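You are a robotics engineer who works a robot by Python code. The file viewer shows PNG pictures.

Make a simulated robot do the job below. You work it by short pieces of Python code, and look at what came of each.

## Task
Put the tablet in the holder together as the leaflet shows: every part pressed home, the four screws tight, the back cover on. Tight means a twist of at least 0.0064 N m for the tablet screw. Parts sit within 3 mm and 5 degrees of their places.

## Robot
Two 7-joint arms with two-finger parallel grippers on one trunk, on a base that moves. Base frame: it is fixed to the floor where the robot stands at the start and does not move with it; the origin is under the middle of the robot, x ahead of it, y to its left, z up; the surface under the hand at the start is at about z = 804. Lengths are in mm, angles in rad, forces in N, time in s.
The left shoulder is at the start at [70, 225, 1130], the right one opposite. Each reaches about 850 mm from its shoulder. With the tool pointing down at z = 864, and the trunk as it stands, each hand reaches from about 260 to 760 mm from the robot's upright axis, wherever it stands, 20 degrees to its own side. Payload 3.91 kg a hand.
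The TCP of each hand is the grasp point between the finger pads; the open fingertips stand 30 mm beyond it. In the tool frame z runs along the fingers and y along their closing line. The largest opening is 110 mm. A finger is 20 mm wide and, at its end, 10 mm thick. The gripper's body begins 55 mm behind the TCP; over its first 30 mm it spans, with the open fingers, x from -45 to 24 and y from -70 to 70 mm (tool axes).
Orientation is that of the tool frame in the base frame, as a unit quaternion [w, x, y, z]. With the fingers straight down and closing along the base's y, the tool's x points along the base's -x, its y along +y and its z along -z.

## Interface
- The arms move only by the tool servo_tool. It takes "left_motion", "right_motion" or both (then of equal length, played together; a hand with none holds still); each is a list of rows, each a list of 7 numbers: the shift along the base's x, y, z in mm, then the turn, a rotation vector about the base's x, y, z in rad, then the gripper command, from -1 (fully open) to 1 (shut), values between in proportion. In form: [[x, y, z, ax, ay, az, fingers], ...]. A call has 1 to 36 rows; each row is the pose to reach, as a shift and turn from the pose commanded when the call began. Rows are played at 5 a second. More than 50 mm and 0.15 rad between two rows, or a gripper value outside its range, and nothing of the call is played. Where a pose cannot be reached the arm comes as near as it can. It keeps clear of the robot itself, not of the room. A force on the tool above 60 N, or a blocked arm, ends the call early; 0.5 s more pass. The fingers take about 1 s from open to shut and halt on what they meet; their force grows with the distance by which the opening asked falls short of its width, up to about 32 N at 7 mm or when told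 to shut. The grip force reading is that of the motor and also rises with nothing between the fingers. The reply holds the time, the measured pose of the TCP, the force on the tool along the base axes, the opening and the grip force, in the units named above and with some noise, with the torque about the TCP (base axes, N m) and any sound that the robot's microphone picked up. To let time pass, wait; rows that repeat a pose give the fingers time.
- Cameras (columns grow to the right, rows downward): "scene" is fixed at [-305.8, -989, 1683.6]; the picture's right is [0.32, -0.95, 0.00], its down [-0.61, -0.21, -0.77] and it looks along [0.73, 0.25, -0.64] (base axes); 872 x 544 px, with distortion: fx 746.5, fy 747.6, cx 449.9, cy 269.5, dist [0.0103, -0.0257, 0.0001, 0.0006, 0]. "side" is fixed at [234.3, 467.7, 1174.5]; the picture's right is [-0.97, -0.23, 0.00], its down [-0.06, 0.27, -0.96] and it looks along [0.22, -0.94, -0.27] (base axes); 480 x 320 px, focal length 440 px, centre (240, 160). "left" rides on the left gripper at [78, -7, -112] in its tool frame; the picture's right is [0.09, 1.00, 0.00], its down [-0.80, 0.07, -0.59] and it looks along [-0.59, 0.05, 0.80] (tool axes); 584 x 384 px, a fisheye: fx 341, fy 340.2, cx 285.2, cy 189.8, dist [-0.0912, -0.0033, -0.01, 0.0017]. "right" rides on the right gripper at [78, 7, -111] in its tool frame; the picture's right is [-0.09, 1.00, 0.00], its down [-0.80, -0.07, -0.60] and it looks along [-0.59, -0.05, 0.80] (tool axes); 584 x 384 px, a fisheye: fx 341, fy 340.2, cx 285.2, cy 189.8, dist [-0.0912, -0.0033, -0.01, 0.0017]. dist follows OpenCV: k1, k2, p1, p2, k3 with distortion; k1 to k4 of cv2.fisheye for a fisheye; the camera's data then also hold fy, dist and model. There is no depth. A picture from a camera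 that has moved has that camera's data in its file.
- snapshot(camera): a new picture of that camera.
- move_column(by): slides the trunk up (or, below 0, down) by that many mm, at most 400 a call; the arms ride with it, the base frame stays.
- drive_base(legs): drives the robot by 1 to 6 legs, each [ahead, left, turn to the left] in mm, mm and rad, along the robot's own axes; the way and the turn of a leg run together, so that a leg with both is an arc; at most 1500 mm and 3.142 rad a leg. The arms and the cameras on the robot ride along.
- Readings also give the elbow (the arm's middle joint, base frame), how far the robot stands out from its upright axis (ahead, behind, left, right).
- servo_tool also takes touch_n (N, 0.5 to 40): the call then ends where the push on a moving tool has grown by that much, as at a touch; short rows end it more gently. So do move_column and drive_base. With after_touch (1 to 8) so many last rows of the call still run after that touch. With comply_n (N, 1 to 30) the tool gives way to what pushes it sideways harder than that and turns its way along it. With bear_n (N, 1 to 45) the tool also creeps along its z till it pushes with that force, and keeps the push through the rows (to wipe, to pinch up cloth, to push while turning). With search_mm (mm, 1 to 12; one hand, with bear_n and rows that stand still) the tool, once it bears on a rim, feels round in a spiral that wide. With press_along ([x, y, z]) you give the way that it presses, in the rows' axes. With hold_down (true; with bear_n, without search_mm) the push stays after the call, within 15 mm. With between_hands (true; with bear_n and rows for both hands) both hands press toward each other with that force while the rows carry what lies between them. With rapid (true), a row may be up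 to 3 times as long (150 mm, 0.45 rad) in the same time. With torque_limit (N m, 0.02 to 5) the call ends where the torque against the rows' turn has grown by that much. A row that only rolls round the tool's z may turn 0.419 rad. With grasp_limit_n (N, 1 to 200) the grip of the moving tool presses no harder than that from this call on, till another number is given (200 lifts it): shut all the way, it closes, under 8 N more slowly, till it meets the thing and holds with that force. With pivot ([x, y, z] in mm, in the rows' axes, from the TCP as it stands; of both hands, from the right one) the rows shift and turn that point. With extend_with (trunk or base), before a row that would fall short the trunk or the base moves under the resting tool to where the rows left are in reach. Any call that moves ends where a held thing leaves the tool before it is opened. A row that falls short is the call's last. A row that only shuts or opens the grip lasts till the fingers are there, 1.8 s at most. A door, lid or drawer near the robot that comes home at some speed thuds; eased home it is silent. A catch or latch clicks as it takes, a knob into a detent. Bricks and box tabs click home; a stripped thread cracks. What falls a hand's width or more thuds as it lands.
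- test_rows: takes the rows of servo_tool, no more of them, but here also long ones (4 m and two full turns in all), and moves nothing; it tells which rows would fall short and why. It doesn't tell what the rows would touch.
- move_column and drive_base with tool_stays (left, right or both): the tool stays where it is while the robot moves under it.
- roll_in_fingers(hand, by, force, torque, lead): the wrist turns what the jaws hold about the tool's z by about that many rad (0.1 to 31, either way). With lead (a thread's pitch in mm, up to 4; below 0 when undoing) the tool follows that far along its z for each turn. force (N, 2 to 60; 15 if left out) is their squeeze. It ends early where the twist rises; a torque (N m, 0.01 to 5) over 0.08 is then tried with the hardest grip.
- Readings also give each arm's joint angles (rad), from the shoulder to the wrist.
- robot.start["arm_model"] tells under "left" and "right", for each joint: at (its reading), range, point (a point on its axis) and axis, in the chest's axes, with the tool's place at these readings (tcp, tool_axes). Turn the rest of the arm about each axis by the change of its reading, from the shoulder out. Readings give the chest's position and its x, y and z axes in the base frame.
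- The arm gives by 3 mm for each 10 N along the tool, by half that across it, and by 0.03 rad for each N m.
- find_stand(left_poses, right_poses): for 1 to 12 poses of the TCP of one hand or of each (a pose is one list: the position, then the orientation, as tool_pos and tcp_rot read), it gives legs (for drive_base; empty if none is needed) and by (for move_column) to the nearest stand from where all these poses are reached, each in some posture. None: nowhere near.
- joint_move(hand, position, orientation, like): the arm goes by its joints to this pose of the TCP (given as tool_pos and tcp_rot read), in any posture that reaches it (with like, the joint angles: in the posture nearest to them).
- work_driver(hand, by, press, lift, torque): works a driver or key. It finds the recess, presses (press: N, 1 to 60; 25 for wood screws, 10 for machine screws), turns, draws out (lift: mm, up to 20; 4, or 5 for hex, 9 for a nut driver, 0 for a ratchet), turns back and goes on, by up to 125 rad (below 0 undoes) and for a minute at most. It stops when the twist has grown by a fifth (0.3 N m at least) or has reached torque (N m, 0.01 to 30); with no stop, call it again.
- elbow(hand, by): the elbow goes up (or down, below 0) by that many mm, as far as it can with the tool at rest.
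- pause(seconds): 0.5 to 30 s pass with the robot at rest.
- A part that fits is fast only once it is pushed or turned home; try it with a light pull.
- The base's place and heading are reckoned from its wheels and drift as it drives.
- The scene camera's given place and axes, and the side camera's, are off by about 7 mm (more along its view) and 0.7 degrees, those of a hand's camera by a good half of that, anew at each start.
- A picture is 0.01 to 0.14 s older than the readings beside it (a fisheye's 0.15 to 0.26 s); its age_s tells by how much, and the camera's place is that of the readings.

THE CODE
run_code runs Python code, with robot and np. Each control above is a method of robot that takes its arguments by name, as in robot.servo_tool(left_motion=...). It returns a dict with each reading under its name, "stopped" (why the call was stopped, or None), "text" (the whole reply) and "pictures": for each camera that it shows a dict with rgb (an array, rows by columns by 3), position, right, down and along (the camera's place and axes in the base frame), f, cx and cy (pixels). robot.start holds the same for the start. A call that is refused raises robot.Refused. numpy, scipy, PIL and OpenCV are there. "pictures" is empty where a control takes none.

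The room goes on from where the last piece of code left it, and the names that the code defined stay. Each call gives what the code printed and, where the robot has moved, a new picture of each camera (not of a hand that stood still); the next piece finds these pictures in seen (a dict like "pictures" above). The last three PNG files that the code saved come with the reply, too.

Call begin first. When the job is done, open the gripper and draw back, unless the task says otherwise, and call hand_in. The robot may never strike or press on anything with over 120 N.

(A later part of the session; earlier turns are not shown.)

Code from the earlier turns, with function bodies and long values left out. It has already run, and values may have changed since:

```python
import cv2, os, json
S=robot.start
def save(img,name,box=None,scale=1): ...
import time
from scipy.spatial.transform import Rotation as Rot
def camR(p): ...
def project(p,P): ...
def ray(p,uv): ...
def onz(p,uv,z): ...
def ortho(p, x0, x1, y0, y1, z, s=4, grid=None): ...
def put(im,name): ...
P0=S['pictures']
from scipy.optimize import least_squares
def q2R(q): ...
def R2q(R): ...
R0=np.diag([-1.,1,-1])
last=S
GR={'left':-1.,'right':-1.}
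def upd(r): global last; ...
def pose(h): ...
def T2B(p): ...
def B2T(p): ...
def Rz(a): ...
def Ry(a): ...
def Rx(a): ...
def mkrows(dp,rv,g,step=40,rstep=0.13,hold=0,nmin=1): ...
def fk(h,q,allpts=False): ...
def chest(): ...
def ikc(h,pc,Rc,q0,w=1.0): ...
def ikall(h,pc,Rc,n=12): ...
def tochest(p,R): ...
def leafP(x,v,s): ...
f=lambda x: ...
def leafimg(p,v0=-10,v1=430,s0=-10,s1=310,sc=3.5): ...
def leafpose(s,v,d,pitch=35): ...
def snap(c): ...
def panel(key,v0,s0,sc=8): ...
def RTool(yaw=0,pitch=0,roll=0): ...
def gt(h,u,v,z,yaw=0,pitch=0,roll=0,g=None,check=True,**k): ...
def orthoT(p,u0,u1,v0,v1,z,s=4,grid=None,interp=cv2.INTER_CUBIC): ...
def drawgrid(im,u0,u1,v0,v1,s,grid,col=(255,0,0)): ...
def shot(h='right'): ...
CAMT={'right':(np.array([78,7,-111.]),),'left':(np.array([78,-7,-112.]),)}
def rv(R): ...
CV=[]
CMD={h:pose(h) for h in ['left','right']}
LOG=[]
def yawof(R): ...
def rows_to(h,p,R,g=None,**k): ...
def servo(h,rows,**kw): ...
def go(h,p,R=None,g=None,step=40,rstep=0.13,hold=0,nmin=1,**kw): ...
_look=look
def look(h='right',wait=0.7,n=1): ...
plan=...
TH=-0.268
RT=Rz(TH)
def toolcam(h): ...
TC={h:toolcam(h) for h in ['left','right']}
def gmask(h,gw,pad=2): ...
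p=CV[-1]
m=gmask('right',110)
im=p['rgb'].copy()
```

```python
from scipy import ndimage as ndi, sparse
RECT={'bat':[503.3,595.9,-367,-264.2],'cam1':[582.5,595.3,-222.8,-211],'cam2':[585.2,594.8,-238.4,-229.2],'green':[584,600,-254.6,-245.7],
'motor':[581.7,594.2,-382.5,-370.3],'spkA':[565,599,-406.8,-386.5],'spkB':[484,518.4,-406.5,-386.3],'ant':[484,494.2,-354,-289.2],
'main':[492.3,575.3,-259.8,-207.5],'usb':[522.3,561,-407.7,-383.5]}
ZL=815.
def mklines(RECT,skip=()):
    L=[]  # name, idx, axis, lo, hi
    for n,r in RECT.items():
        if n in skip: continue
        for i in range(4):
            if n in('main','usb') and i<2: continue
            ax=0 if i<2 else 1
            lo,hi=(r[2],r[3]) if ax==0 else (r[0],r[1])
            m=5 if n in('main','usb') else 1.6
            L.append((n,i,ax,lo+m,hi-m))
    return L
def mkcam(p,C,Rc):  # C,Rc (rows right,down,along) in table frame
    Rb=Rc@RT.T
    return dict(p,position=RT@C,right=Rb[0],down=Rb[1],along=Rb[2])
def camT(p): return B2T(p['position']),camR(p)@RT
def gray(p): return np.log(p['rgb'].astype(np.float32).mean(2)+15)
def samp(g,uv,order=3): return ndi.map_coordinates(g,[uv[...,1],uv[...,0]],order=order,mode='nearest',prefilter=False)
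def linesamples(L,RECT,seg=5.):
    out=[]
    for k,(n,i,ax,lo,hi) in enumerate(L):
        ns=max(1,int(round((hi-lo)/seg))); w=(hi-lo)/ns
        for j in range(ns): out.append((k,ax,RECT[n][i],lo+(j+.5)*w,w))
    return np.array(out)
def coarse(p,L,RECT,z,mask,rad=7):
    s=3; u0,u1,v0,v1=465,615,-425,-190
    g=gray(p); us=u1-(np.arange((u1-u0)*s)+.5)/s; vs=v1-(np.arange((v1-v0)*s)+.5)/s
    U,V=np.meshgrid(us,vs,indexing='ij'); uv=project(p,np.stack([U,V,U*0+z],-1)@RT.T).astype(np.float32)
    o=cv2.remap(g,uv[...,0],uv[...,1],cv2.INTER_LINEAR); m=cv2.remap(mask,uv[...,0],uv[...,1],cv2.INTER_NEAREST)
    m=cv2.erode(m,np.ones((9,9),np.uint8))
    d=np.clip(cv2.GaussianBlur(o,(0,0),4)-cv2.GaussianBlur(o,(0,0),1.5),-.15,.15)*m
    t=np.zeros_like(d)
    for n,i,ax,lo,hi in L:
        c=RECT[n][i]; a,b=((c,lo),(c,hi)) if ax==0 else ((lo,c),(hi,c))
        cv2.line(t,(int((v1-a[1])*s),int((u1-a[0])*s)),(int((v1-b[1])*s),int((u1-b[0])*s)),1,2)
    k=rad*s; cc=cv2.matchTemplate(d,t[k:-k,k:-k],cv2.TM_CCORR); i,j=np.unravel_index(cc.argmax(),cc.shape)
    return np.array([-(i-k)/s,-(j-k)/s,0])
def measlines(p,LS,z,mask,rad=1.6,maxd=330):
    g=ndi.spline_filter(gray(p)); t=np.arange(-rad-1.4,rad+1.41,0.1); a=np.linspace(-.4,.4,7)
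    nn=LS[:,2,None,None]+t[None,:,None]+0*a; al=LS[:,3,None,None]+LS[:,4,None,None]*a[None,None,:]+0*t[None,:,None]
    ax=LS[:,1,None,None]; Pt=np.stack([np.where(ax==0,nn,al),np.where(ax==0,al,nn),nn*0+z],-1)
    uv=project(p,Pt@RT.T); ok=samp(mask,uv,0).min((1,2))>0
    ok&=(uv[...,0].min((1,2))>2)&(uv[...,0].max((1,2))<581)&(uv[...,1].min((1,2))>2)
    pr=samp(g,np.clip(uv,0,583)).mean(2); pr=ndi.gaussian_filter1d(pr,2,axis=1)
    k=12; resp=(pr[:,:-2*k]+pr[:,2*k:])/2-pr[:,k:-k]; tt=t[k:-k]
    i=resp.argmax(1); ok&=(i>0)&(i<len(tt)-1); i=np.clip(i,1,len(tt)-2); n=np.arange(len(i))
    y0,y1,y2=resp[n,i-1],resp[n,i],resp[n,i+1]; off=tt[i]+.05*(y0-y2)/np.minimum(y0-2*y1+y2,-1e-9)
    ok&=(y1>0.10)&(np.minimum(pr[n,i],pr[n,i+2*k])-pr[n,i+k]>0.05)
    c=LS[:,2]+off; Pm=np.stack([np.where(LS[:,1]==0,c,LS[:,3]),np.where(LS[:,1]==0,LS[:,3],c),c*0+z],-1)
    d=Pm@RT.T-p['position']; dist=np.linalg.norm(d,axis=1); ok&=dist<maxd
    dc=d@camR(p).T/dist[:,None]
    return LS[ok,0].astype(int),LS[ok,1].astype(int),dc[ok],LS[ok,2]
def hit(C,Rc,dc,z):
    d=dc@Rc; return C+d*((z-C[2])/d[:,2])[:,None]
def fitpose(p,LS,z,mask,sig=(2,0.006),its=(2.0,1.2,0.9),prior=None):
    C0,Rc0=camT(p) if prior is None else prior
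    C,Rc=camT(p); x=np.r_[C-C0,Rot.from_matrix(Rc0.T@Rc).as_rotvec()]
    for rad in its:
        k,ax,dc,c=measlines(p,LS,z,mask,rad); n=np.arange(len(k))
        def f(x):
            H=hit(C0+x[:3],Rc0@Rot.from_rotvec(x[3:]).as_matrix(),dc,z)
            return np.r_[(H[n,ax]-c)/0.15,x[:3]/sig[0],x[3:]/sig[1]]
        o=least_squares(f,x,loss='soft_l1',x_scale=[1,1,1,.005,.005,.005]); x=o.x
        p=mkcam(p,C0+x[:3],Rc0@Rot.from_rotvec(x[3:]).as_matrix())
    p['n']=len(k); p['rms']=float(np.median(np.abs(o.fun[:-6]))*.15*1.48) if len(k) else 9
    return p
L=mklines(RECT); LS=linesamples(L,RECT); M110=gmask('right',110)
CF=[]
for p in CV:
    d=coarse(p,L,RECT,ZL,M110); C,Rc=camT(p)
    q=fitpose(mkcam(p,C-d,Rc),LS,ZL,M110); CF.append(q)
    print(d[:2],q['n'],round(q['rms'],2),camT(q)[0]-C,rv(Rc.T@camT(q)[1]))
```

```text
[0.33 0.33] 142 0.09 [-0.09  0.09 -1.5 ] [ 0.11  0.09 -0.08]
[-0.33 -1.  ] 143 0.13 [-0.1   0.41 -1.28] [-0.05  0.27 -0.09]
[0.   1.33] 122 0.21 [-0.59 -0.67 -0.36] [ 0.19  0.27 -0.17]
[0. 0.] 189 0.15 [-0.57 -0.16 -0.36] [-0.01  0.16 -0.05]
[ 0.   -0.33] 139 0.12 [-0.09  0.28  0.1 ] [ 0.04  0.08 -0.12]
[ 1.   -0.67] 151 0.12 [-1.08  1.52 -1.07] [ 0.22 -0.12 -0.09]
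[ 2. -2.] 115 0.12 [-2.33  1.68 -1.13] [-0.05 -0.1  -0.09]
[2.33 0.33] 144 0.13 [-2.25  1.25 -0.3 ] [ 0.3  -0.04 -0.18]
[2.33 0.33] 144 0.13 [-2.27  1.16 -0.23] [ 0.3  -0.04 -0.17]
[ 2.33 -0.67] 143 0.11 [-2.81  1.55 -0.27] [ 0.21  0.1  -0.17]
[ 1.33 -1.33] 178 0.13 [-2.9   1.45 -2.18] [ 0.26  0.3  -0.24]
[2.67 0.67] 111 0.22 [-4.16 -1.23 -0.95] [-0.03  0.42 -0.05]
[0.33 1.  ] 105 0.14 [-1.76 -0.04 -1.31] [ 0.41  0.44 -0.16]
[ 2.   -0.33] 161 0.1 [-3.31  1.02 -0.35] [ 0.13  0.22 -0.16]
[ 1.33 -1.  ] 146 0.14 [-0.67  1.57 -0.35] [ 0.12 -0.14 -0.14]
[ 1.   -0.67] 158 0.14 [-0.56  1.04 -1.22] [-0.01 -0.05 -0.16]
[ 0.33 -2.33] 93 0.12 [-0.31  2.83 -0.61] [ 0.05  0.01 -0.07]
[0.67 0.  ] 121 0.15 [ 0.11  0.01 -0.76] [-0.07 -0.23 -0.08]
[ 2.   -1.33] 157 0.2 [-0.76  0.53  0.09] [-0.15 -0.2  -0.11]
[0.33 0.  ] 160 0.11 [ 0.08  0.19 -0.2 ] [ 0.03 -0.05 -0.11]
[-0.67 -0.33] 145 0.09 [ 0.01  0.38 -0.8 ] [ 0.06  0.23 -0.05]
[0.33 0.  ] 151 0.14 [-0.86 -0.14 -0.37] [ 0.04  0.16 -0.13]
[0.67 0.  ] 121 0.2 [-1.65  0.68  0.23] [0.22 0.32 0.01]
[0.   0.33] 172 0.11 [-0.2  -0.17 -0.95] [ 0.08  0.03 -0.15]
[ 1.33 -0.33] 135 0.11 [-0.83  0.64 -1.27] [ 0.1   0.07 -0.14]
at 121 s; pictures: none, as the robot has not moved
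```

```python
def BA(CV,CF,RECT,ZL,mode='cam'):
    L=mklines(RECT); LS=linesamples(L,RECT)
    ms=[measlines(q,LS,ZL,M110,0.9) for q in CF]; nv=len(CF); nl=len(L)
    c0=np.array([RECT[l[0]][l[1]] for l in L]); cen=np.array([540,-310.])
    base=[camT(q) for q in CF]; rep=[camT(p) for p in CV]
    def f(x):
        c=c0+x[:nl]; z=ZL+x[nl]; a=x[nl+1]; he=x[nl+2:nl+8]; out=[]
        for i in range(nv):
            y=x[nl+8+6*i:nl+14+6*i]; C=base[i][0]+y[:3]; Rc=base[i][1]@Rot.from_rotvec(y[3:]).as_matrix()
            k,ax,dc,_=ms[i]; H=hit(C,Rc,dc,z)[:,:2]; H=(H-cen)@Rz(a)[:2,:2]+cen
            r=(H[np.arange(len(k)),ax]-c[k])/0.25; out.append(np.sign(r)*np.sqrt(2*(np.sqrt(1+4*r*r)-1))/2)
            Cp=rep[i][0]+he[:3]@rep[i][1]; Rp=Rot.from_rotvec(he[3:]).as_matrix()@rep[i][1]
            out.append((C-Cp)/0.8); out.append(Rot.from_matrix(Rp.T@Rc).as_rotvec()/0.002)
        out.append(he[:3]/3); out.append(x[:nl]/5)
        return np.concatenate(out)
    o=least_squares(f,np.zeros(nl+8+6*nv),x_scale='jac',max_nfev=12); x=o.x
    cov=np.linalg.inv(o.jac.T@o.jac); sd=np.sqrt(np.diag(cov))
    R2={k:list(v) for k,v in RECT.items()}
    for l,cc in zip(L,c0+x[:nl]): R2[l[0]][l[1]]=cc
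    CF2=[mkcam(CF[i],base[i][0]+x[nl+8+6*i:nl+11+6*i],base[i][1]@Rot.from_rotvec(x[nl+11+6*i:nl+14+6*i]).as_matrix()) for i in range(nv)]
    print('z',ZL+x[nl],sd[nl],'ang',np.degrees(x[nl+1]),'he',x[nl+2:nl+5],sd[nl+2:nl+5],np.degrees(x[nl+5:nl+8]),np.degrees(sd[nl+5:nl+8]))
    return R2,ZL+x[nl],x[nl+1],x[nl+2:nl+8],CF2
t0=time.time()
R2,Z2,ANG,HE,CF2=BA(CV,CF,RECT,ZL); print(time.time()-t0)
for k,v in R2.items(): print(k,np.array(v),round(v[1]-v[0],2),round(v[3]-v[2],2))
for p,q in zip(CV,CF2):
    C,Rc=camT(p); Cq,Rq=camT(q); Rp=Rot.from_rotvec(HE[3:]).as_matrix()@Rc
    s='%s %s'%(Cq-C-HE[:3]@Rc,rv(Rp.T@Rq))
    s+=' tcp %s %s'%(p['Rt'].T@(q['position']-p['tcp']),rv(camR(q)@p['Rt']))
    if 'cmd' in p: s+=' cmd %s %s'%(p['cmd'][1].T@(q['position']-p['cmd'][0]),rv(camR(q)@p['cmd'][1]))
    print(s)
```

```text
z 817.4657594296525 1.998585444025644 ang -0.10026619206597835 he [-0.8   1.03  0.93] [0.25 1.17 1.61] [ 0.09 -0.12 -0.04] [0.03 0.11 0.15]
30.456787586212158
bat [ 504.93  596.6  -366.81 -265.14] 91.68 101.67
cam1 [ 583.87  595.58 -223.89 -212.16] 11.71 11.73
cam2 [ 586.36  595.06 -239.4  -230.68] 8.7 8.72
green [ 584.89  600.55 -255.35 -246.67] 15.65 8.68
motor [ 582.92  594.62 -381.84 -370.14] 11.69 11.71
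spkA [ 565.9   599.65 -405.84 -386.12] 33.75 19.72
spkB [ 485.88  519.66 -405.79 -386.09] 33.77 19.7
ant [ 485.87  495.62 -353.78 -290.11] 9.75 63.67
main [ 492.3   575.3  -260.63 -208.87] 83.0 51.76
usb [ 522.3   561.   -407.   -383.33] 38.7 23.67
[ 0.32  0.09 -0.65] [0.07 0.   0.04] tcp [  76.3     7.01 -110.88] [ 27.83  30.   -91.41]
[ 0.52 -0.12  0.  ] [-0.05  0.05  0.01] tcp [  78.44    5.9  -112.6 ] [ 27.77  30.22 -91.48]
[ 0.03 -0.14  0.09] [ 0.07  0.1  -0.09] tcp [  76.11    7.45 -111.58] [ 27.86  30.29 -91.48]
[ 0.07 -0.15  0.01] [-0.03  0.06  0.05] tcp [  77.83    7.09 -110.7 ] [ 27.88  30.24 -91.49]
[ 0.15 -0.14  0.59] [-0.01  0.02 -0.04] tcp [  75.84    6.96 -110.23] [ 27.77  30.2  -91.56]
[ 0.85 -0.19 -0.32] [ 0.   -0.02  0.04] tcp [  76.12    5.03 -111.48] [ 27.62  30.17 -91.47]
[-0.11 -0.16 -0.23] [-0.14 -0.    0.03] tcp [  78.09    6.96 -111.71] [ 27.6   30.32 -91.57]
[-0.46  0.38  0.44] [0.1  0.08 0.01] tcp [  75.95    6.14 -110.36] [ 27.6   29.82 -91.57]
[-0.47  0.3   0.5 ] [0.1  0.08 0.01] tcp [  75.91    6.13 -110.42] [ 27.61  29.82 -91.56] cmd [  75.91    6.13 -110.32] [ 27.61  29.82 -91.56]
[0.1  0.48 0.4 ] [-0.03 -0.01 -0.01] tcp [  76.53    6.52 -112.15] [ 27.7   30.08 -91.64] cmd [  77.12    3.03 -111.66] [ 28.07  29.82 -91.51]
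[-0.13  0.94 -1.1 ] [-0.03  0.03 -0.08] tcp [  77.78    6.07 -111.02] [ 27.87  29.99 -91.49] cmd [  76.31    5.58 -111.56] [ 27.6   29.75 -91.42]
[-1.09 -1.19 -0.45] [0.06 0.05 0.07] tcp [  78.33    6.25 -110.97] [ 27.89  30.09 -91.58] cmd [  76.65    8.07 -111.21] [ 27.62  29.84 -91.51]
[ 1.01 -0.04 -0.17] [-0.01  0.1  -0.01] tcp [  76.99    5.93 -111.35] [ 27.69  30.15 -91.52] cmd [  76.88    4.57 -113.59] [ 27.55  29.88 -91.47]
[-0.06 -0.35 -0.35] [-0.07  0.05 -0.01] tcp [  78.06    7.46 -111.74] [ 27.58  30.09 -91.55] cmd [  75.71    4.75 -111.21] [ 27.73  29.72 -91.32]
[ 0.28 -0.    0.18] [ 0.05  0.03 -0.  ] tcp [  76.87    6.31 -111.61] [ 27.73  30.08 -91.4 ] cmd [  76.38    6.76 -111.74] [ 27.55  29.76 -91.42]
[-0.21  0.   -0.59] [ 0.06  0.03 -0.05] tcp [  76.42    5.01 -111.24] [ 27.6   30.2  -91.46] cmd [  77.1     5.68 -110.66] [ 27.67  29.66 -91.52]
[0.32 0.73 0.32] [ 0.    0.03 -0.02] tcp [  75.85    5.87 -110.55] [ 27.71  30.07 -91.48] cmd [  77.52    3.63 -108.67] [ 27.77  29.52 -91.54]
[-0.17 -0.33  0.13] [-0.   -0.    0.04] tcp [  76.17    5.53 -110.77] [ 27.71  30.09 -91.49] cmd [  77.59    3.01 -110.69] [ 27.77  29.55 -91.55]
[-0.67 -0.27  0.34] [-0.02 -0.07  0.02] tcp [  76.29    5.62 -111.46] [ 27.88  30.13 -91.33] cmd [  76.92    4.82 -111.99] [ 27.76  29.53 -91.57]
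[ 0.   -0.43  0.19] [ 0.04  0.   -0.02] tcp [  76.88    6.19 -111.14] [ 27.77  30.12 -91.4 ] cmd [  76.69    6.   -111.55] [ 27.5   29.7  -91.53]
[0.58 0.39 0.1 ] [0.02 0.09 0.07] tcp [  75.85    6.45 -110.94] [ 27.85  30.1  -91.48] cmd [  76.68    5.9  -111.66] [ 27.53  29.87 -91.14]
[-0.2  -0.67  0.92] [ 0.03 -0.04 -0.  ] tcp [  77.41    6.8  -110.33] [ 27.9   30.11 -91.51] cmd [  78.34    5.38 -112.58] [ 27.57  29.92 -91.65]
[-0.64  0.84  0.49] [-0.01  0.06  0.03] tcp [  76.35    7.05 -110.31] [ 27.89  30.15 -91.47] cmd [  75.5     4.89 -110.55] [ 27.55  29.95 -91.6 ]
[-0.26 -0.25 -0.13] [ 0.05 -0.   -0.05] tcp [  76.46    6.12 -111.51] [ 27.78  30.21 -91.4 ] cmd [  77.89    6.07 -112.47] [ 27.8   29.86 -91.6 ]
[-0.21  0.43 -0.74] [-0.   -0.01 -0.04] tcp [  76.57    6.35 -109.62] [ 27.79  30.27 -91.37] cmd [  77.45    5.87 -111.53] [ 27.54  29.8  -91.58]
at 121 s; pictures: none, as the robot has not moved
```

```python
cen=np.array([540,-310.]); off=cen@Rz(ANG)[:2,:2]-cen
TH+=ANG; RT=Rz(TH); ZL=Z2
RECT={k:[v[0]+off[0],v[1]+off[0],v[2]+off[1],v[3]+off[1]] for k,v in R2.items()}
L=mklines(RECT); LS=linesamples(L,RECT)
# camera in tool frame
HC={'right':[np.mean([p['Rt'].T@(q['position']-p['tcp']) for p,q in zip(CV,CF2)],0),
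   Rot.from_matrix([camR(q)@p['Rt'] for p,q in zip(CV,CF2)]).mean().as_matrix()]}
HEc={'right':HE.copy()}
print(HC['right'][0])
def settc(h):
    c,R=HC[h]; TC[h]=dict(TC[h],position=c.copy(),right=R[0],down=R[1],along=R[2])
settc('right')
def prior(p):
    # best guess of the camera from the two noisy readings
    h=p['hand']; c,R=HC[h]; C,Rc=camT(p); he=HEc[h]
    Ra=Rot.from_rotvec(he[3:]).as_matrix()@Rc; Ca=C+he[:3]@Rc
    Rb=R@p['Rt'].T@RT; Cb=B2T(p['tcp']+p['Rt']@c)
    Rm=Rot.from_matrix([Ra,Rb]).mean([.7,.3]).as_matrix()
    return mkcam(p,.65*Ca+.35*Cb,Rm)
def toolT(p):
    c,R=HC[p['hand']]; C,Rc=camT(p); Rt=Rc.T@R
    return C-Rt@c,Rt
def tipT(p):
    t,R=toolT(p); return t+R@[0,0,30]
def ang(Rt,yaw=None):
    M=Rt@R0; y=np.degrees(np.arctan2(M[1,0]-M[0,1],M[0,0]+M[1,1])); z=-Rt[:,2]
    return np.array([y if y>-25 else y+360,np.degrees(-z[0]),np.degrees(-z[1])])  # yaw, lean of fingers toward +u, +v
SKIP=set()
def loc(p,extra=None,co=False):
    q=prior(p); m=gmask(p['hand'],p['gw'])
    if extra is not None: m=m&extra
    L=mklines(RECT,SKIP); LS=linesamples(L,RECT); pr=camT(q)
    if co:
        d=coarse(q,L,RECT,ZL,m); q=mkcam(q,pr[0]-d,pr[1])
    return fitpose(q,LS,ZL,m,sig=(0.6,0.0015),prior=pr)
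gt('right',575,-260,868,0,0)
q=loc(look()); t0_=tipT(q); c0=B2T(CMD['right'][0]); print(t0_,c0,ang(toolT(q)[1]),q['n'],q['rms'])
for d in [(0,0,0),(.3,0,0),(.3,0,0),(.3,0,0),(-.3,0,0),(-.3,0,0),(-.3,0,0),(0,.3,0),(0,.3,0),(0,.3,0),(0,-.3,0),(0,-.3,0),(0,-.3,0),(0,0,-.5),(0,0,-.5),(0,0,-2),(0,0,-2),(0,0,2),(0,0,3),(3,0,0),(-3,0,0),(0,3,0),(0,-3,0)]:
    servo('right',[list(T2B(d))+[0,0,0,-1]])
    p=look(); q=loc(p); print(d,B2T(CMD['right'][0])-c0,tipT(q)-t0_,ang(toolT(q)[1]),'read',tipT(prior(p))-t0_)
```

```text
[  76.78    6.33 -111.07]
[ 573.48 -259.87  837.88] [ 575. -260.  868.] [-0.17 -0.36  0.06] 153 0.07960527943547051
(0, 0, 0) [0. 0. 0.] [-0.57 -0.3   0.49] [-0.16 -0.35  0.08] read [ 0.13 -0.32  0.72]
(0.3, 0, 0) [0.3 0.  0. ] [ 0.69 -1.61 -0.16] [-0.13 -0.33  0.09] read [ 0.93 -2.04 -0.05]
(0.3, 0, 0) [0.6 0.  0. ] [ 0.93 -1.21  0.19] [-0.14 -0.32  0.06] read [ 1.41 -0.99  0.08]
(0.3, 0, 0) [0.9 0.  0. ] [ 0.92 -1.23  0.15] [-0.15 -0.34  0.06] read [ 1.4  -0.99  0.04]
(-0.3, 0, 0) [0.6 0.  0. ] [ 0.92 -1.24  0.15] [-0.15 -0.33  0.06] read [ 1.4  -0.99  0.04]
(-0.3, 0, 0) [0.3 0.  0. ] [ 0.91 -1.23  0.16] [-0.15 -0.33  0.07] read [ 1.4  -0.99  0.04]
(-0.3, 0, 0) [0. 0. 0.] [ 0.92 -1.23  0.16] [-0.15 -0.33  0.07] read [ 1.4  -0.99  0.05]
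(0, 0.3, 0) [0.  0.3 0. ] [ 0.98 -0.22  0.79] [-0.16 -0.35  0.07] read [1.8  0.15 0.61]
(0, 0.3, 0) [0.  0.6 0. ] [1.18 0.15 0.12] [-0.15 -0.36  0.07] read [ 1.73 -0.3   0.46]
(0, 0.3, 0) [-0.   0.9  0. ] [1.21 0.11 0.15] [-0.16 -0.35  0.07] read [ 1.74 -0.3   0.46]
(0, -0.3, 0) [0.  0.6 0. ] [1.2  0.12 0.14] [-0.16 -0.35  0.07] read [ 1.74 -0.3   0.46]
(0, -0.3, 0) [0.  0.3 0. ] [ 0.6  -0.12  0.56] [-0.15 -0.32  0.07] read [ 0.64 -1.1   0.41]
(0, -0.3, 0) [0. 0. 0.] [ 0.82  0.26 -0.12] [-0.15 -0.34  0.07] read [ 1.29 -0.4  -0.4 ]
(0, 0, -0.5) [ 0.   0.  -0.5] [ 0.21 -0.   -0.74] [-0.17 -0.35  0.07] read [-0.06  0.07 -0.92]
(0, 0, -0.5) [ 0.  0. -1.] [ 0.22  0.02 -0.72] [-0.16 -0.34  0.07] read [-0.06  0.1  -0.91]
(0, 0, -2) [ 0.  0. -3.] [ 0.14 -0.53 -2.27] [-0.16 -0.35  0.08] read [ 0.05 -1.   -2.25]
(0, 0, -2) [ 0.  0. -5.] [-0.26 -0.4  -4.69] [-0.15 -0.36  0.08] read [ 0.31 -0.92 -4.66]
(0, 0, 2) [ 0.  0. -3.] [-0.02 -0.07 -2.29] [-0.16 -0.35  0.07] read [ 0.34 -1.05 -3.21]
(0, 0, 3) [0. 0. 0.] [0.23 0.27 0.  ] [-0.17 -0.36  0.05] read [ 0.65  0.27 -0.51]
(3, 0, 0) [3. 0. 0.] [3.35 0.63 1.02] [-0.17 -0.36  0.06] read [4.01 0.23 1.16]
(-3, 0, 0) [0. 0. 0.] [ 0.96 -0.45  0.31] [-0.17 -0.36  0.07] read [ 1.04 -1.07  0.29]
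(0, 3, 0) [0. 3. 0.] [0.37 2.04 0.15] [-0.15 -0.35  0.06] read [0.92 1.05 0.4 ]
(0, -3, 0) [0. 0. 0.] [ 0.66 -1.26  0.55] [-0.15 -0.34  0.08] read [ 0.91 -1.68  1.16]
at 149 s; pictures: scene, right, side
```

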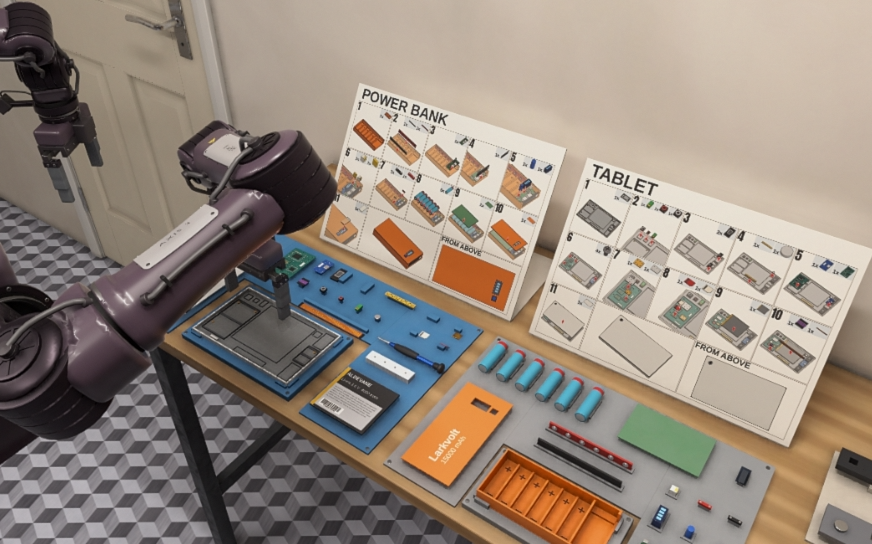

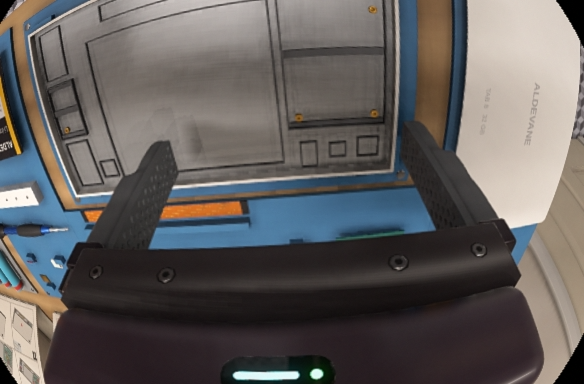

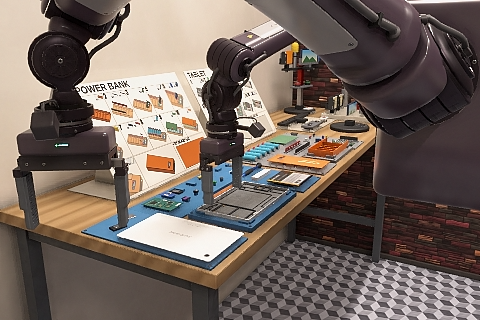

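```python
def col(by,**k):
    r=upd(robot.move_column(by=float(by),**k))
    for h in CMD: CMD[h]=(CMD[h][0]+[0,0,by],CMD[h][1])
    if r['stopped']: print('STOP',r['stopped'])
    return r
def rep(tag):
    p=look(); q=loc(p); print(tag,B2T(CMD['right'][0])-c0,tipT(q)-t0_,ang(toolT(q)[1]),'tcp',B2T(p['tcp'])-c0,p['chest'][0],np.array(p['j'])*1000)
    return q
rep('start')
for b in [-2,-2,-1,-0.5,0.5,5,5,-5]:
    try:
        r=col(b); rep('col %s'%b)
    except robot.Refused as e: print(b,e)
print(r['text'])
for d in [(2,0,0),(-2,0,0),(0,2,0),(0,-2,0),(0,0,-3),(0,0,3)]:
    servo('right',mkrows(T2B(d),np.zeros(3),-1,nmin=10)); rep(str(d))
```

```text
start [0. 0. 0.] [ 0.63 -1.23  0.53] [-0.15 -0.35  0.08] tcp [ 0.12 -2.01  0.8 ] [  42.9 -238.2 1128.5] [ 1951.   274. -2040.  1679. -1171.   326.  2964.]
col -2 [ 0.  0. -2.] [ 0.87 -0.87 -1.13] [-0.15 -0.34  0.07] tcp [ 0.18 -1.48 -0.2 ] [  41.6 -237.7 1125.7] [ 1965.   271. -2051.  1682. -1162.   339.  2969.]
col -2 [ 0.  0. -4.] [ 0.88 -1.58 -3.07] [-0.16 -0.37  0.08] tcp [-0.21 -2.31 -3.4 ] [  41.6 -237.7 1125.7] [ 1962.   271. -2053.  1682. -1159.   335.  2967.]
col -1 [ 0.  0. -5.] [ 0.44 -1.5  -4.23] [-0.17 -0.35  0.08] tcp [-0.88 -0.63 -4.3 ] [  41.6 -237.7 1125.7] [ 1958.   271. -2053.  1682. -1159.   332.  2969.]
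col -0.5 [ 0.   0.  -5.5] [ 0.7  -1.13 -4.81] [-0.17 -0.36  0.09] tcp [-0.09 -1.24 -4.6 ] [  42.  -237.6 1122.2] [ 1958.   272. -2047.  1681. -1164.   333.  2967.]
col 0.5 [ 0.  0. -5.] [ 0.64 -1.16 -4.82] [-0.17 -0.37  0.09] tcp [-0.07 -1.34 -4.6 ] [  42.  -237.6 1122.2] [ 1958.   272. -2047.  1681. -1164.   333.  2967.]
col 5 [0. 0. 0.] [ 0.65 -1.28  0.6 ] [-0.14 -0.33  0.06] tcp [-0.81 -1.65  0.5 ] [  41.6 -238.3 1126.3] [ 1963.   272. -2049.  1682. -1164.   337.  2967.]
col 5 [0. 0. 5.] [ 0.24 -1.29  5.39] [-0.16 -0.36  0.08] tcp [-0.73 -0.07  6.  ] [  40.9 -238.  1131.6] [ 1963.   272. -2051.  1684. -1162.   337.  2969.]
col -5 [0. 0. 0.] [ 1.01 -1.3   0.79] [-0.16 -0.35  0.08] tcp [-0.6  -1.28  0.3 ] [  42.2 -239.2 1129.6] [ 1960.   271. -2051.  1681. -1161.   333.  2967.]
t: 160.4
left_tool_pos: [577.9, -10.2, 959.1]
left_tcp_rot: [-0.001, 0.603, 0.798, -0.004]
left_contact_force: [0.1, -0.6, -0.3]
left_moment: [-0.02, 0.0, -0.01]
left_grip_width: 110.3
left_grip_force: 0.1
left_joint angles: [2.539, 0.949, -2.557, 1.803, -1.33, 0.463, 1.183]
left_elbow: [338.6, 157.8, 1268.2]
right_tool_pos: [484.3, -405.0, 868.5]
right_tcp_rot: [-0.003, 0.135, 0.991, 0.0]
right_contact_force: [-0.1, 1.1, 0.4]
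right_moment: [-0.01, 0.03, -0.02]
right_grip_width: 110.4
right_grip_force: 0.0
right_joint angles: [1.96, 0.271, -2.051, 1.681, -1.162, 0.335, 2.967]
right_elbow: [295.7, -608.6, 1229.1]
trunk travel left (down, up): [-622.0, 318.0]
robot x, y, heading: [38.0, -242.1, -0.266]
stands out: [528.0, 265.0, 545.0, 357.0]
chest position: [42.5, -239.2, 1129.5]
chest axes: [[0.9651, -0.2619, -0.0044], [0.2619, 0.9651, -0.0014], [0.0046, 0.0002, 1.0]]
(2, 0, 0) [2. 0. 0.] [ 2.87 -2.18  0.54] [-0.16 -0.35  0.08] tcp [ 2.27 -2.66  0.4 ] [  42.2 -239.2 1129.6] [ 1958.   271. -2053.  1674. -1162.   335.  2960.]
(-2, 0, 0) [0. 0. 0.] [ 0.32 -1.32  1.15] [-0.16 -0.36  0.08] tcp [ 0.09 -1.91  1.3 ] [  42.2 -239.2 1129.6] [ 1960.   272. -2047.  1684. -1164.   332.  2967.]
(0, 2, 0) [0. 2. 0.] [ 1.39  0.49 -0.21] [-0.15 -0.35  0.07] tcp [ 0.77  0.14 -0.1 ] [  42.2 -239.2 1129.6] [ 1955.   265. -2047.  1674. -1164.   332.  2965.]
(0, -2, 0) [0. 0. 0.] [ 0.78 -0.8   0.59] [-0.15 -0.34  0.08] tcp [-1.02 -0.87  0.5 ] [  42.2 -239.2 1129.6] [ 1957.   271. -2047.  1679. -1166.   332.  2965.]
(0, 0, -3) [ 0.  0. -3.] [ 0.52 -1.94 -2.14] [-0.17 -0.37  0.08] tcp [-1.69 -1.47 -2.4 ] [  42.2 -239.2 1129.6] [ 1951.   274. -2049.  1681. -1162.   325.  2965.]
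(0, 0, 3) [0. 0. 0.] [ 0.43 -1.36  0.14] [-0.16 -0.35  0.08] tcp [-2.29 -1.54 -0.9 ] [  42.2 -239.2 1129.6] [ 1955.   274. -2046.  1682. -1166.   328.  2965.]
at 178 s; pictures: scene, side
```

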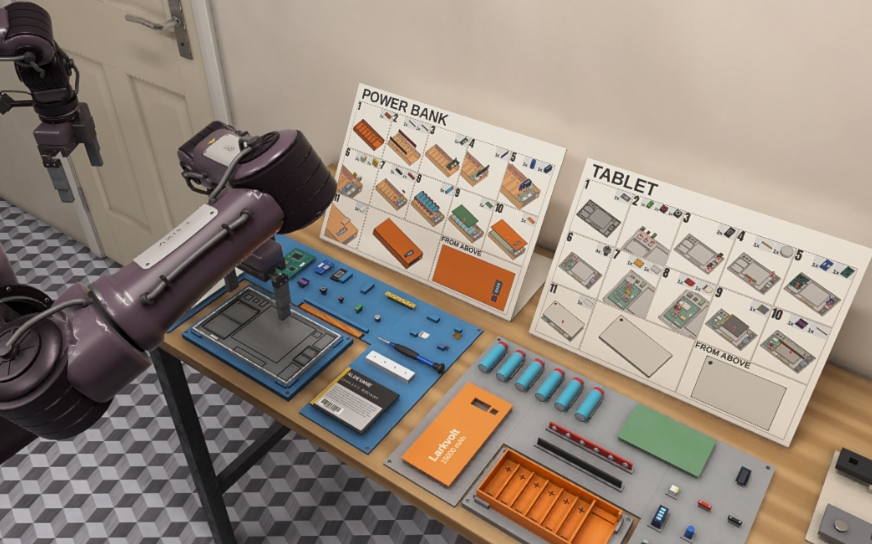

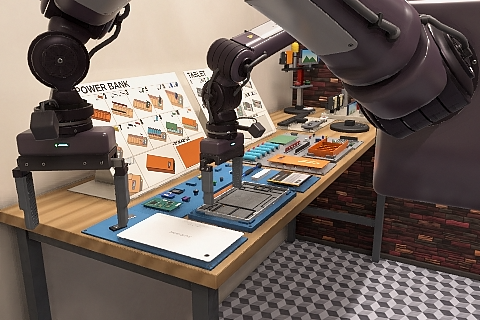

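```python
def w2g(w): return float(np.clip(1-w/55.,-1,1))
def grip(h,w,n=1,**k):
    g=w2g(w) if w>0 else 1.
    return servo(h,[[0,0,0,0,0,0,g]]*n,**k)
gt('right',535,-315,875,0,0)
FP={}
for w in [110,70,40,20,10,5,0]:
    r=grip('right',w); p=look(n=2); FP[w]=p; q=loc(p); print(w,p['gw'],last['right_grip_force'],tipT(q))
def zoomtip(p,s,half=22,sc=10):
    c=project(TC[p['hand']],[0,s*p['gw']/2,30]); x0=int(c[0]-half); y0=int(c[1]-half)
    im=cv2.resize(p['rgb'][y0:y0+2*half,x0:x0+2*half],None,fx=sc,fy=sc,interpolation=cv2.INTER_CUBIC)
    im=np.clip((im/255.)**0.7*255,0,255).astype(np.uint8)
    pts=[[x,s*(p['gw']/2+y),30] for x,y in [(10,0),(-10,0),(10,10)]]
    for uv in project(TC[p['hand']],pts): cv2.drawMarker(im,tuple(int(v) for v in (uv-[x0,y0]+.5)*sc),(255,0,0),0,9,1)
    return im
put(np.vstack([np.hstack([zoomtip(FP[w],s,sc=8) for s in [-1,1]]+[zoomtip(FP[w2],s,sc=8) for s in [-1,1]]) for w,w2 in [(110,70),(40,20),(10,0)]]),'a.png')
```

```text
110 110.4 0.1 [ 533.03 -318.26  844.77]
70 70.3 0.1 [ 533.21 -317.98  845.24]
40 40.0 0.1 [ 532.57 -318.22  844.67]
20 19.7 0.1 [ 532.8  -317.91  845.12]
10 10.1 0.1 [ 533.51 -318.4   844.56]
5 4.1 0.1 [ 533.28 -318.27  844.6 ]
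0 0.0 24.9 [ 533.46 -317.95  845.05]
at 190 s; pictures: scene, right, side, a.png
```

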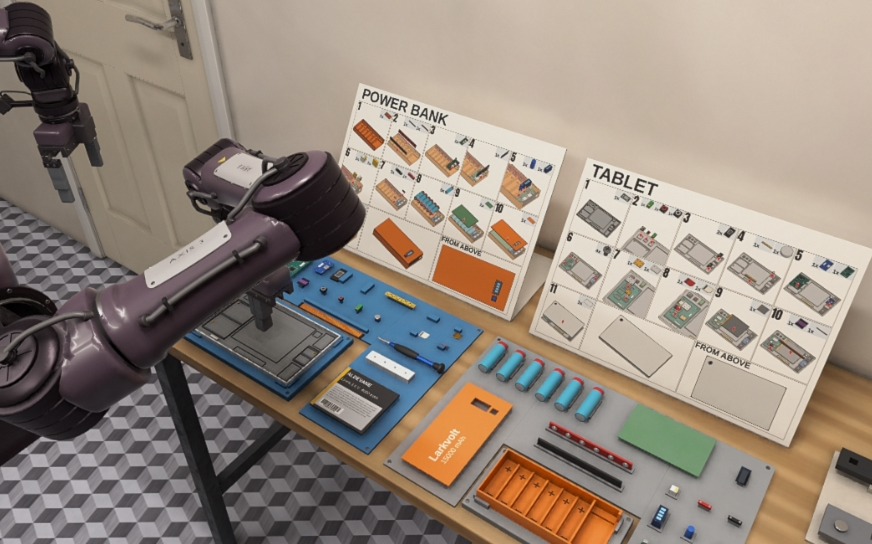

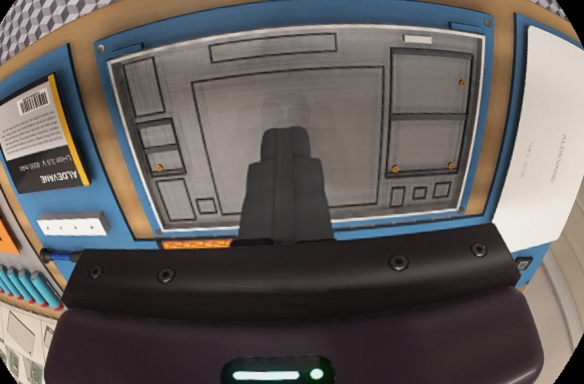

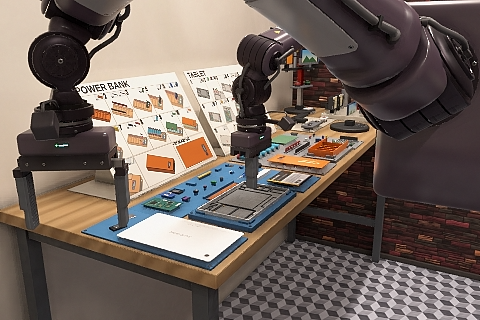

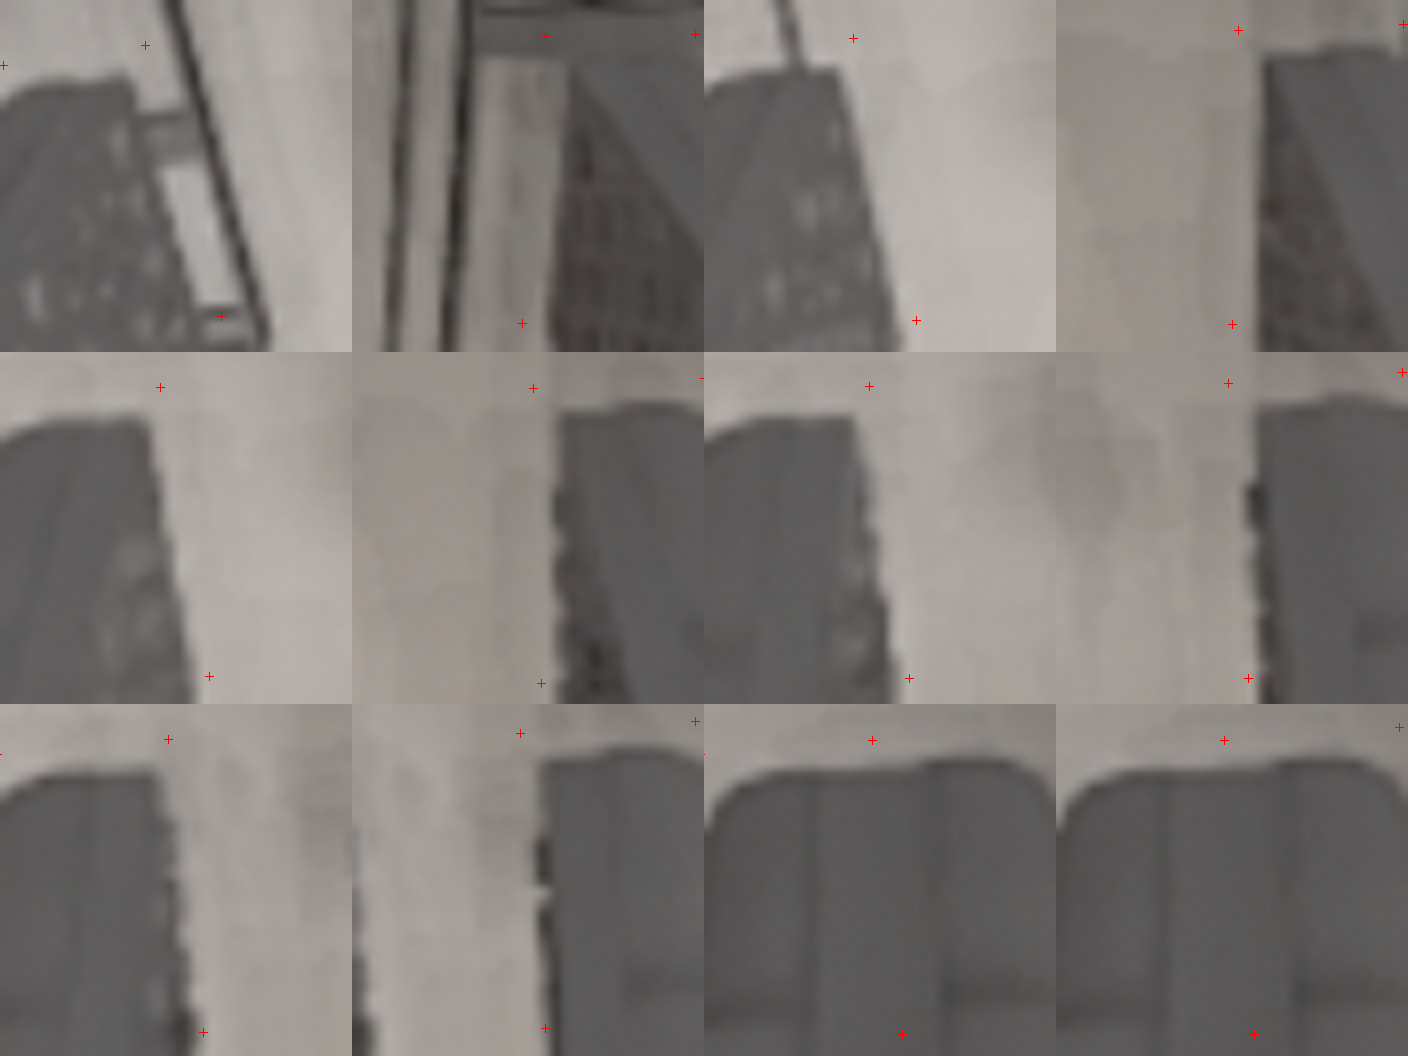

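```python
def mf(h='right'):
    return B2T(last.get(h+'_mean force',last[h+'_contact_force']))
def rel(h,d,n=1,g=None,rot=None,**k):
    return servo(h,mkrows(T2B(d),np.zeros(3) if rot is None else T2B(np.radians(rot)),GR[h] if g is None else g,nmin=n),**k)
def stat(tag='',h='right'):
    p=look(h); q=loc(p); print(tag,'tip',tipT(q),'read',tipT(prior(p)),'cmd',B2T(CMD[h][0])-[0,0,30],'F',mf(h),'n',q['n'],round(q['rms'],2)); return q
rel('right',(0,0,-22)); stat()
r=rel('right',(0,0,-10),n=20,touch_n=2); print(r['text'][:300]); q=stat()
for i in range(3):
    rel('right',(0,0,-1)); stat()
for i in range(4):
    rel('right',(0,0,1.2)); stat()
```

```text
tip [ 534.2  -318.16  822.34] read [ 533.38 -318.93  822.48] cmd [ 535. -315.  823.] F [-0.06  0.11 -0.08] n 161 0.06
STOP stopped in row 20 (right hand): the force on the tool changed by as much as was asked; the commanded pose now lies on the row's line, as far along as the tool got
t: 195.3
left_tool_pos: [577.6, -10.3, 958.6]
left_tcp_rot: [-0.001, 0.603, 0.798, -0.004]
left_contact_force: [1.1, -0.9, -0.2]
left_moment: [0.01, -0.04, -0.01]
left_grip_width: 110.3
left_grip_force: 0.0
left_joint angles: [2.541, 0.949, -2.557, 1.801, -1.333, 0.466, 1.183]
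left_elbow: [340.4, 15
 tip [ 534.61 -316.32  814.9 ] read [ 535.19 -316.6   815.09] cmd [ 535. -315.  813.] F [-0.05 -0.65  1.44] n 153 0.05
 tip [ 534.61 -316.32  814.9 ] read [ 535.19 -316.6   815.09] cmd [ 535. -315.  812.] F [-0.5  -0.57  1.7 ] n 153 0.05
 tip [ 534.61 -316.33  814.88] read [ 535.28 -316.63  815.12] cmd [ 535. -315.  811.] F [-1.48  0.19  4.03] n 153 0.06
 tip [ 534.61 -316.32  814.85] read [ 535.31 -316.57  815.08] cmd [ 535. -315.  810.] F [-1.17 -1.22  6.57] n 153 0.05
 tip [ 534.61 -316.31  814.87] read [ 535.33 -316.58  815.12] cmd [ 535.  -315.   811.2] F [-0.97 -1.13  4.16] n 153 0.05
 tip [ 534.5  -316.57  814.89] read [ 534.93 -317.91  814.81] cmd [ 535.  -315.   812.4] F [0.07 1.04 1.45] n 153 0.05
 tip [ 534.02 -316.94  815.47] read [ 534.31 -317.91  814.98] cmd [ 535.  -315.   813.6] F [-0.51  0.36  0.09] n 152 0.04
 tip [ 534.17 -316.61  816.94] read [ 533.91 -317.55  817.49] cmd [ 535.  -315.   814.8] F [0.31 0.58 0.14] n 154 0.06
at 204 s; pictures: scene, right, side
```

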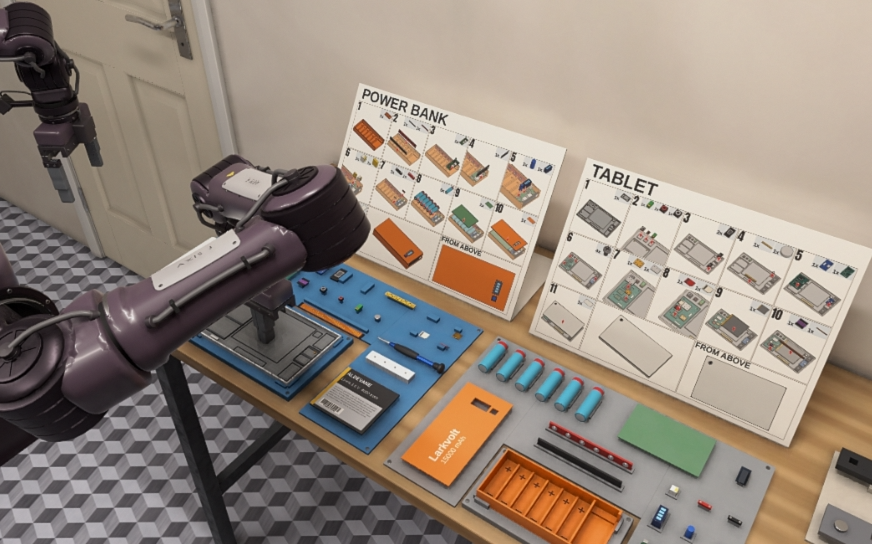

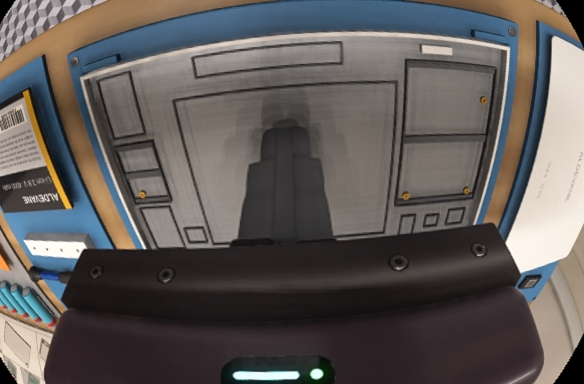

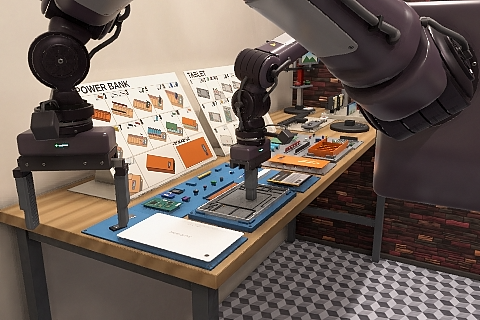

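```python
import re
def servo(h,rows,**kw):
    rows=[[float(x) for x in w] for w in rows]
    r=upd(robot.servo_tool(**{h+'_motion':rows},**kw))
    e=np.array(rows[-1],float); GR[h]=float(e[6])
    if r['stopped']:
        if 'changed by as much' not in r['stopped']: print('STOP',r['stopped'])
        m=re.search(r'row (\d+)',r['stopped'])
        if m and np.linalg.norm(e[:3])>1e-6 and np.linalg.norm(e[3:6])<1e-6:
            d=e[:3]/np.linalg.norm(e[:3]); e[:3]=d*((np.array(r[h+'_tool_pos'])-CMD[h][0])@d)
        elif m: e=np.array(rows[min(int(m.group(1)),len(rows))-1],float)
    CMD[h]=(CMD[h][0]+e[:3],Rot.from_rotvec(e[3:6]).as_matrix()@CMD[h][1])
    LOG.append((h,r['t'],r['stopped']))
    for ln in r['text'].split('\n'):
        if 'sound' in ln or 'heard' in ln or 'click' in ln: print('  >>',ln)
    return r
def sync(q,pos=True):
    t,R=toolT(q); h=q['hand']; CMD[h]=(T2B(t) if pos else CMD[h][0],RT@R)
def tip(h,u,v,z,yaw=0,pitch=0,roll=0,**k):
    R=RT.T@RTool(yaw,pitch,roll); p=np.array([u,v,z])-R@[0,0,30]
    return gt(h,*p,yaw,pitch,roll,**k)
def touch(h,d,f=2,step=0.5):
    return rel(h,(0,0,-d),n=int(min(36,np.ceil(d/step))),touch_n=f)
sync(stat())
rel('right',(0,0,12))
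PR={}
for name,(u,v,z) in {'rib':(535,-366,822),'floor2':(560,-290,820),'mainsup':(535,-235,824),'rim':(606,-320,828),'mat':(700,-400,814)}.items():
    tip('right',u,v,835); tip('right',u,v,z); r=touch('right',14); print(r['stopped'] is not None,end=' ')
    q=stat(name); PR[name]=q; rel('right',(0,0,20))
```

```text
tip [ 534.17 -316.62  816.9 ] read [ 533.9  -317.55  817.45] cmd [ 535.  -315.   814.8] F [-0.05 -0.08  0.16] n 154 0.06
True rib tip [ 535.59 -365.51  817.01] read [ 536.01 -366.39  817.68] cmd [ 535.  -366.   816.4] F [ 0.01 -0.02  1.46] n 129 0.11
True floor2 tip [ 559.95 -289.34  815.41] read [ 560.65 -290.09  815.49] cmd [ 560.  -290.   815.6] F [ 0.14  0.2  -0.01] n 165 0.06
True mainsup tip [ 534.09 -233.95  817.41] read [ 534.05 -234.65  817.54] cmd [ 535.  -235.   817.9] F [0.39 0.59 0.82] n 134 0.07
True rim tip [ 605.63 -319.24  821.4 ] read [ 605.99 -319.48  821.52] cmd [ 606.  -320.   821.6] F [-0.11  0.06 -0.12] n 106 0.04
True mat tip [ 701.05 -399.8   804.84] read [ 701.05 -399.8   804.84] cmd [ 700.  -400.   804.2] F [-0.05  0.18 -0.08] n 0 9
at 239 s; pictures: scene, right, side
```

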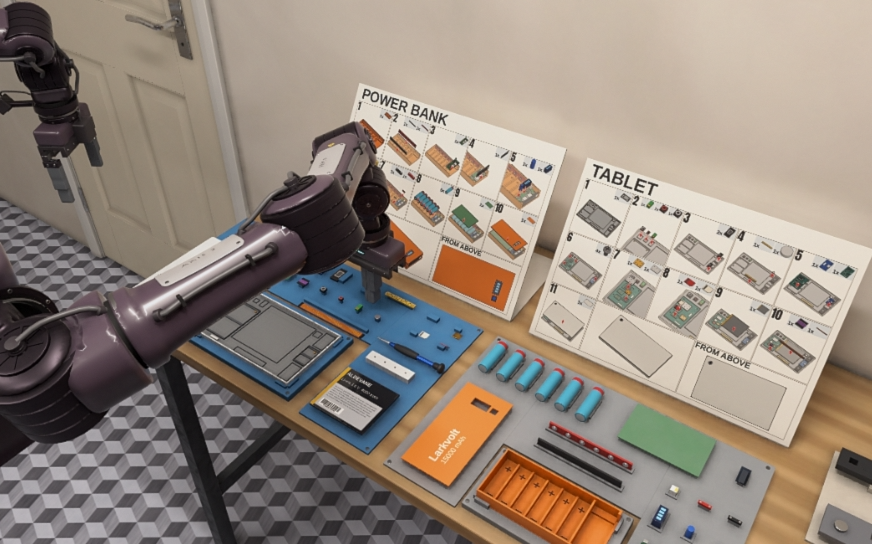

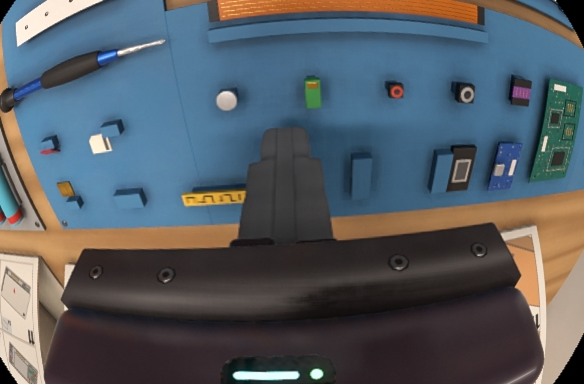

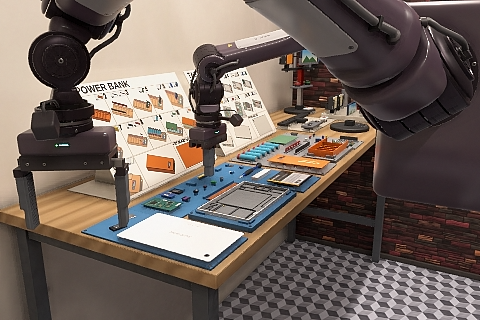

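```python
tip('right',640,-400,860,g=-1)
LV=[]
def pinh(p,target,fov_mm=60,size=(1400,700),up=(0,0,1)):
    # perspective zoom onto a table-frame point, upright
    c=T2B(target)-p['position']; d=np.linalg.norm(c); a=c/d; rgt=np.cross(a,T2B(up)); rgt/=np.linalg.norm(rgt); dn=np.cross(a,rgt)
    s=fov_mm/size[0]; X,Y=np.meshgrid((np.arange(size[0])-size[0]/2)*s,(np.arange(size[1])-size[1]/2)*s)
    uv=project(p,T2B(target)+X[...,None]*rgt+Y[...,None]*dn).astype(np.float32)
    return cv2.remap(p['rgb'],uv[...,0],uv[...,1],cv2.INTER_CUBIC)
for a in [(610,-380,838,0,42),(610,-240,838,0,42)]:
    r=tip('right',*a)
    if r: q=loc(look(n=2)); LV.append(q); print(q['n'],q['rms'],last['right_joint angles'])
put(pinh(LV[0],(560,-380,817),100,(1500,700)),'a.png')
put(pinh(LV[1],(560,-240,817),100,(1500,700)),'b.png')
```

```text
95 0.10588107374359651 [1.855, 0.834, -2.087, 2.22, -0.995, -0.737, 2.813]
UNREACH 589.9260818092342 -240.0 860.2943447643219 0 right hand would fall short: row 3, 4 (row 3: joint 5, 7 at its end (1 is at the shoulder); short by 11.0 mm and 0.0 rad; another posture of the arm reaches the last pose; with extend_with the robot looks for a place from which the rows are in reach)
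Traceback (most recent call last):
  File "code26", line 14, in <module>
    put(pinh(LV[1],(560,-240,817),100,(1500,700)),'b.png')
             ~~^^^
IndexError: list index out of range
at 242 s; pictures: scene, right, side, a.png
```

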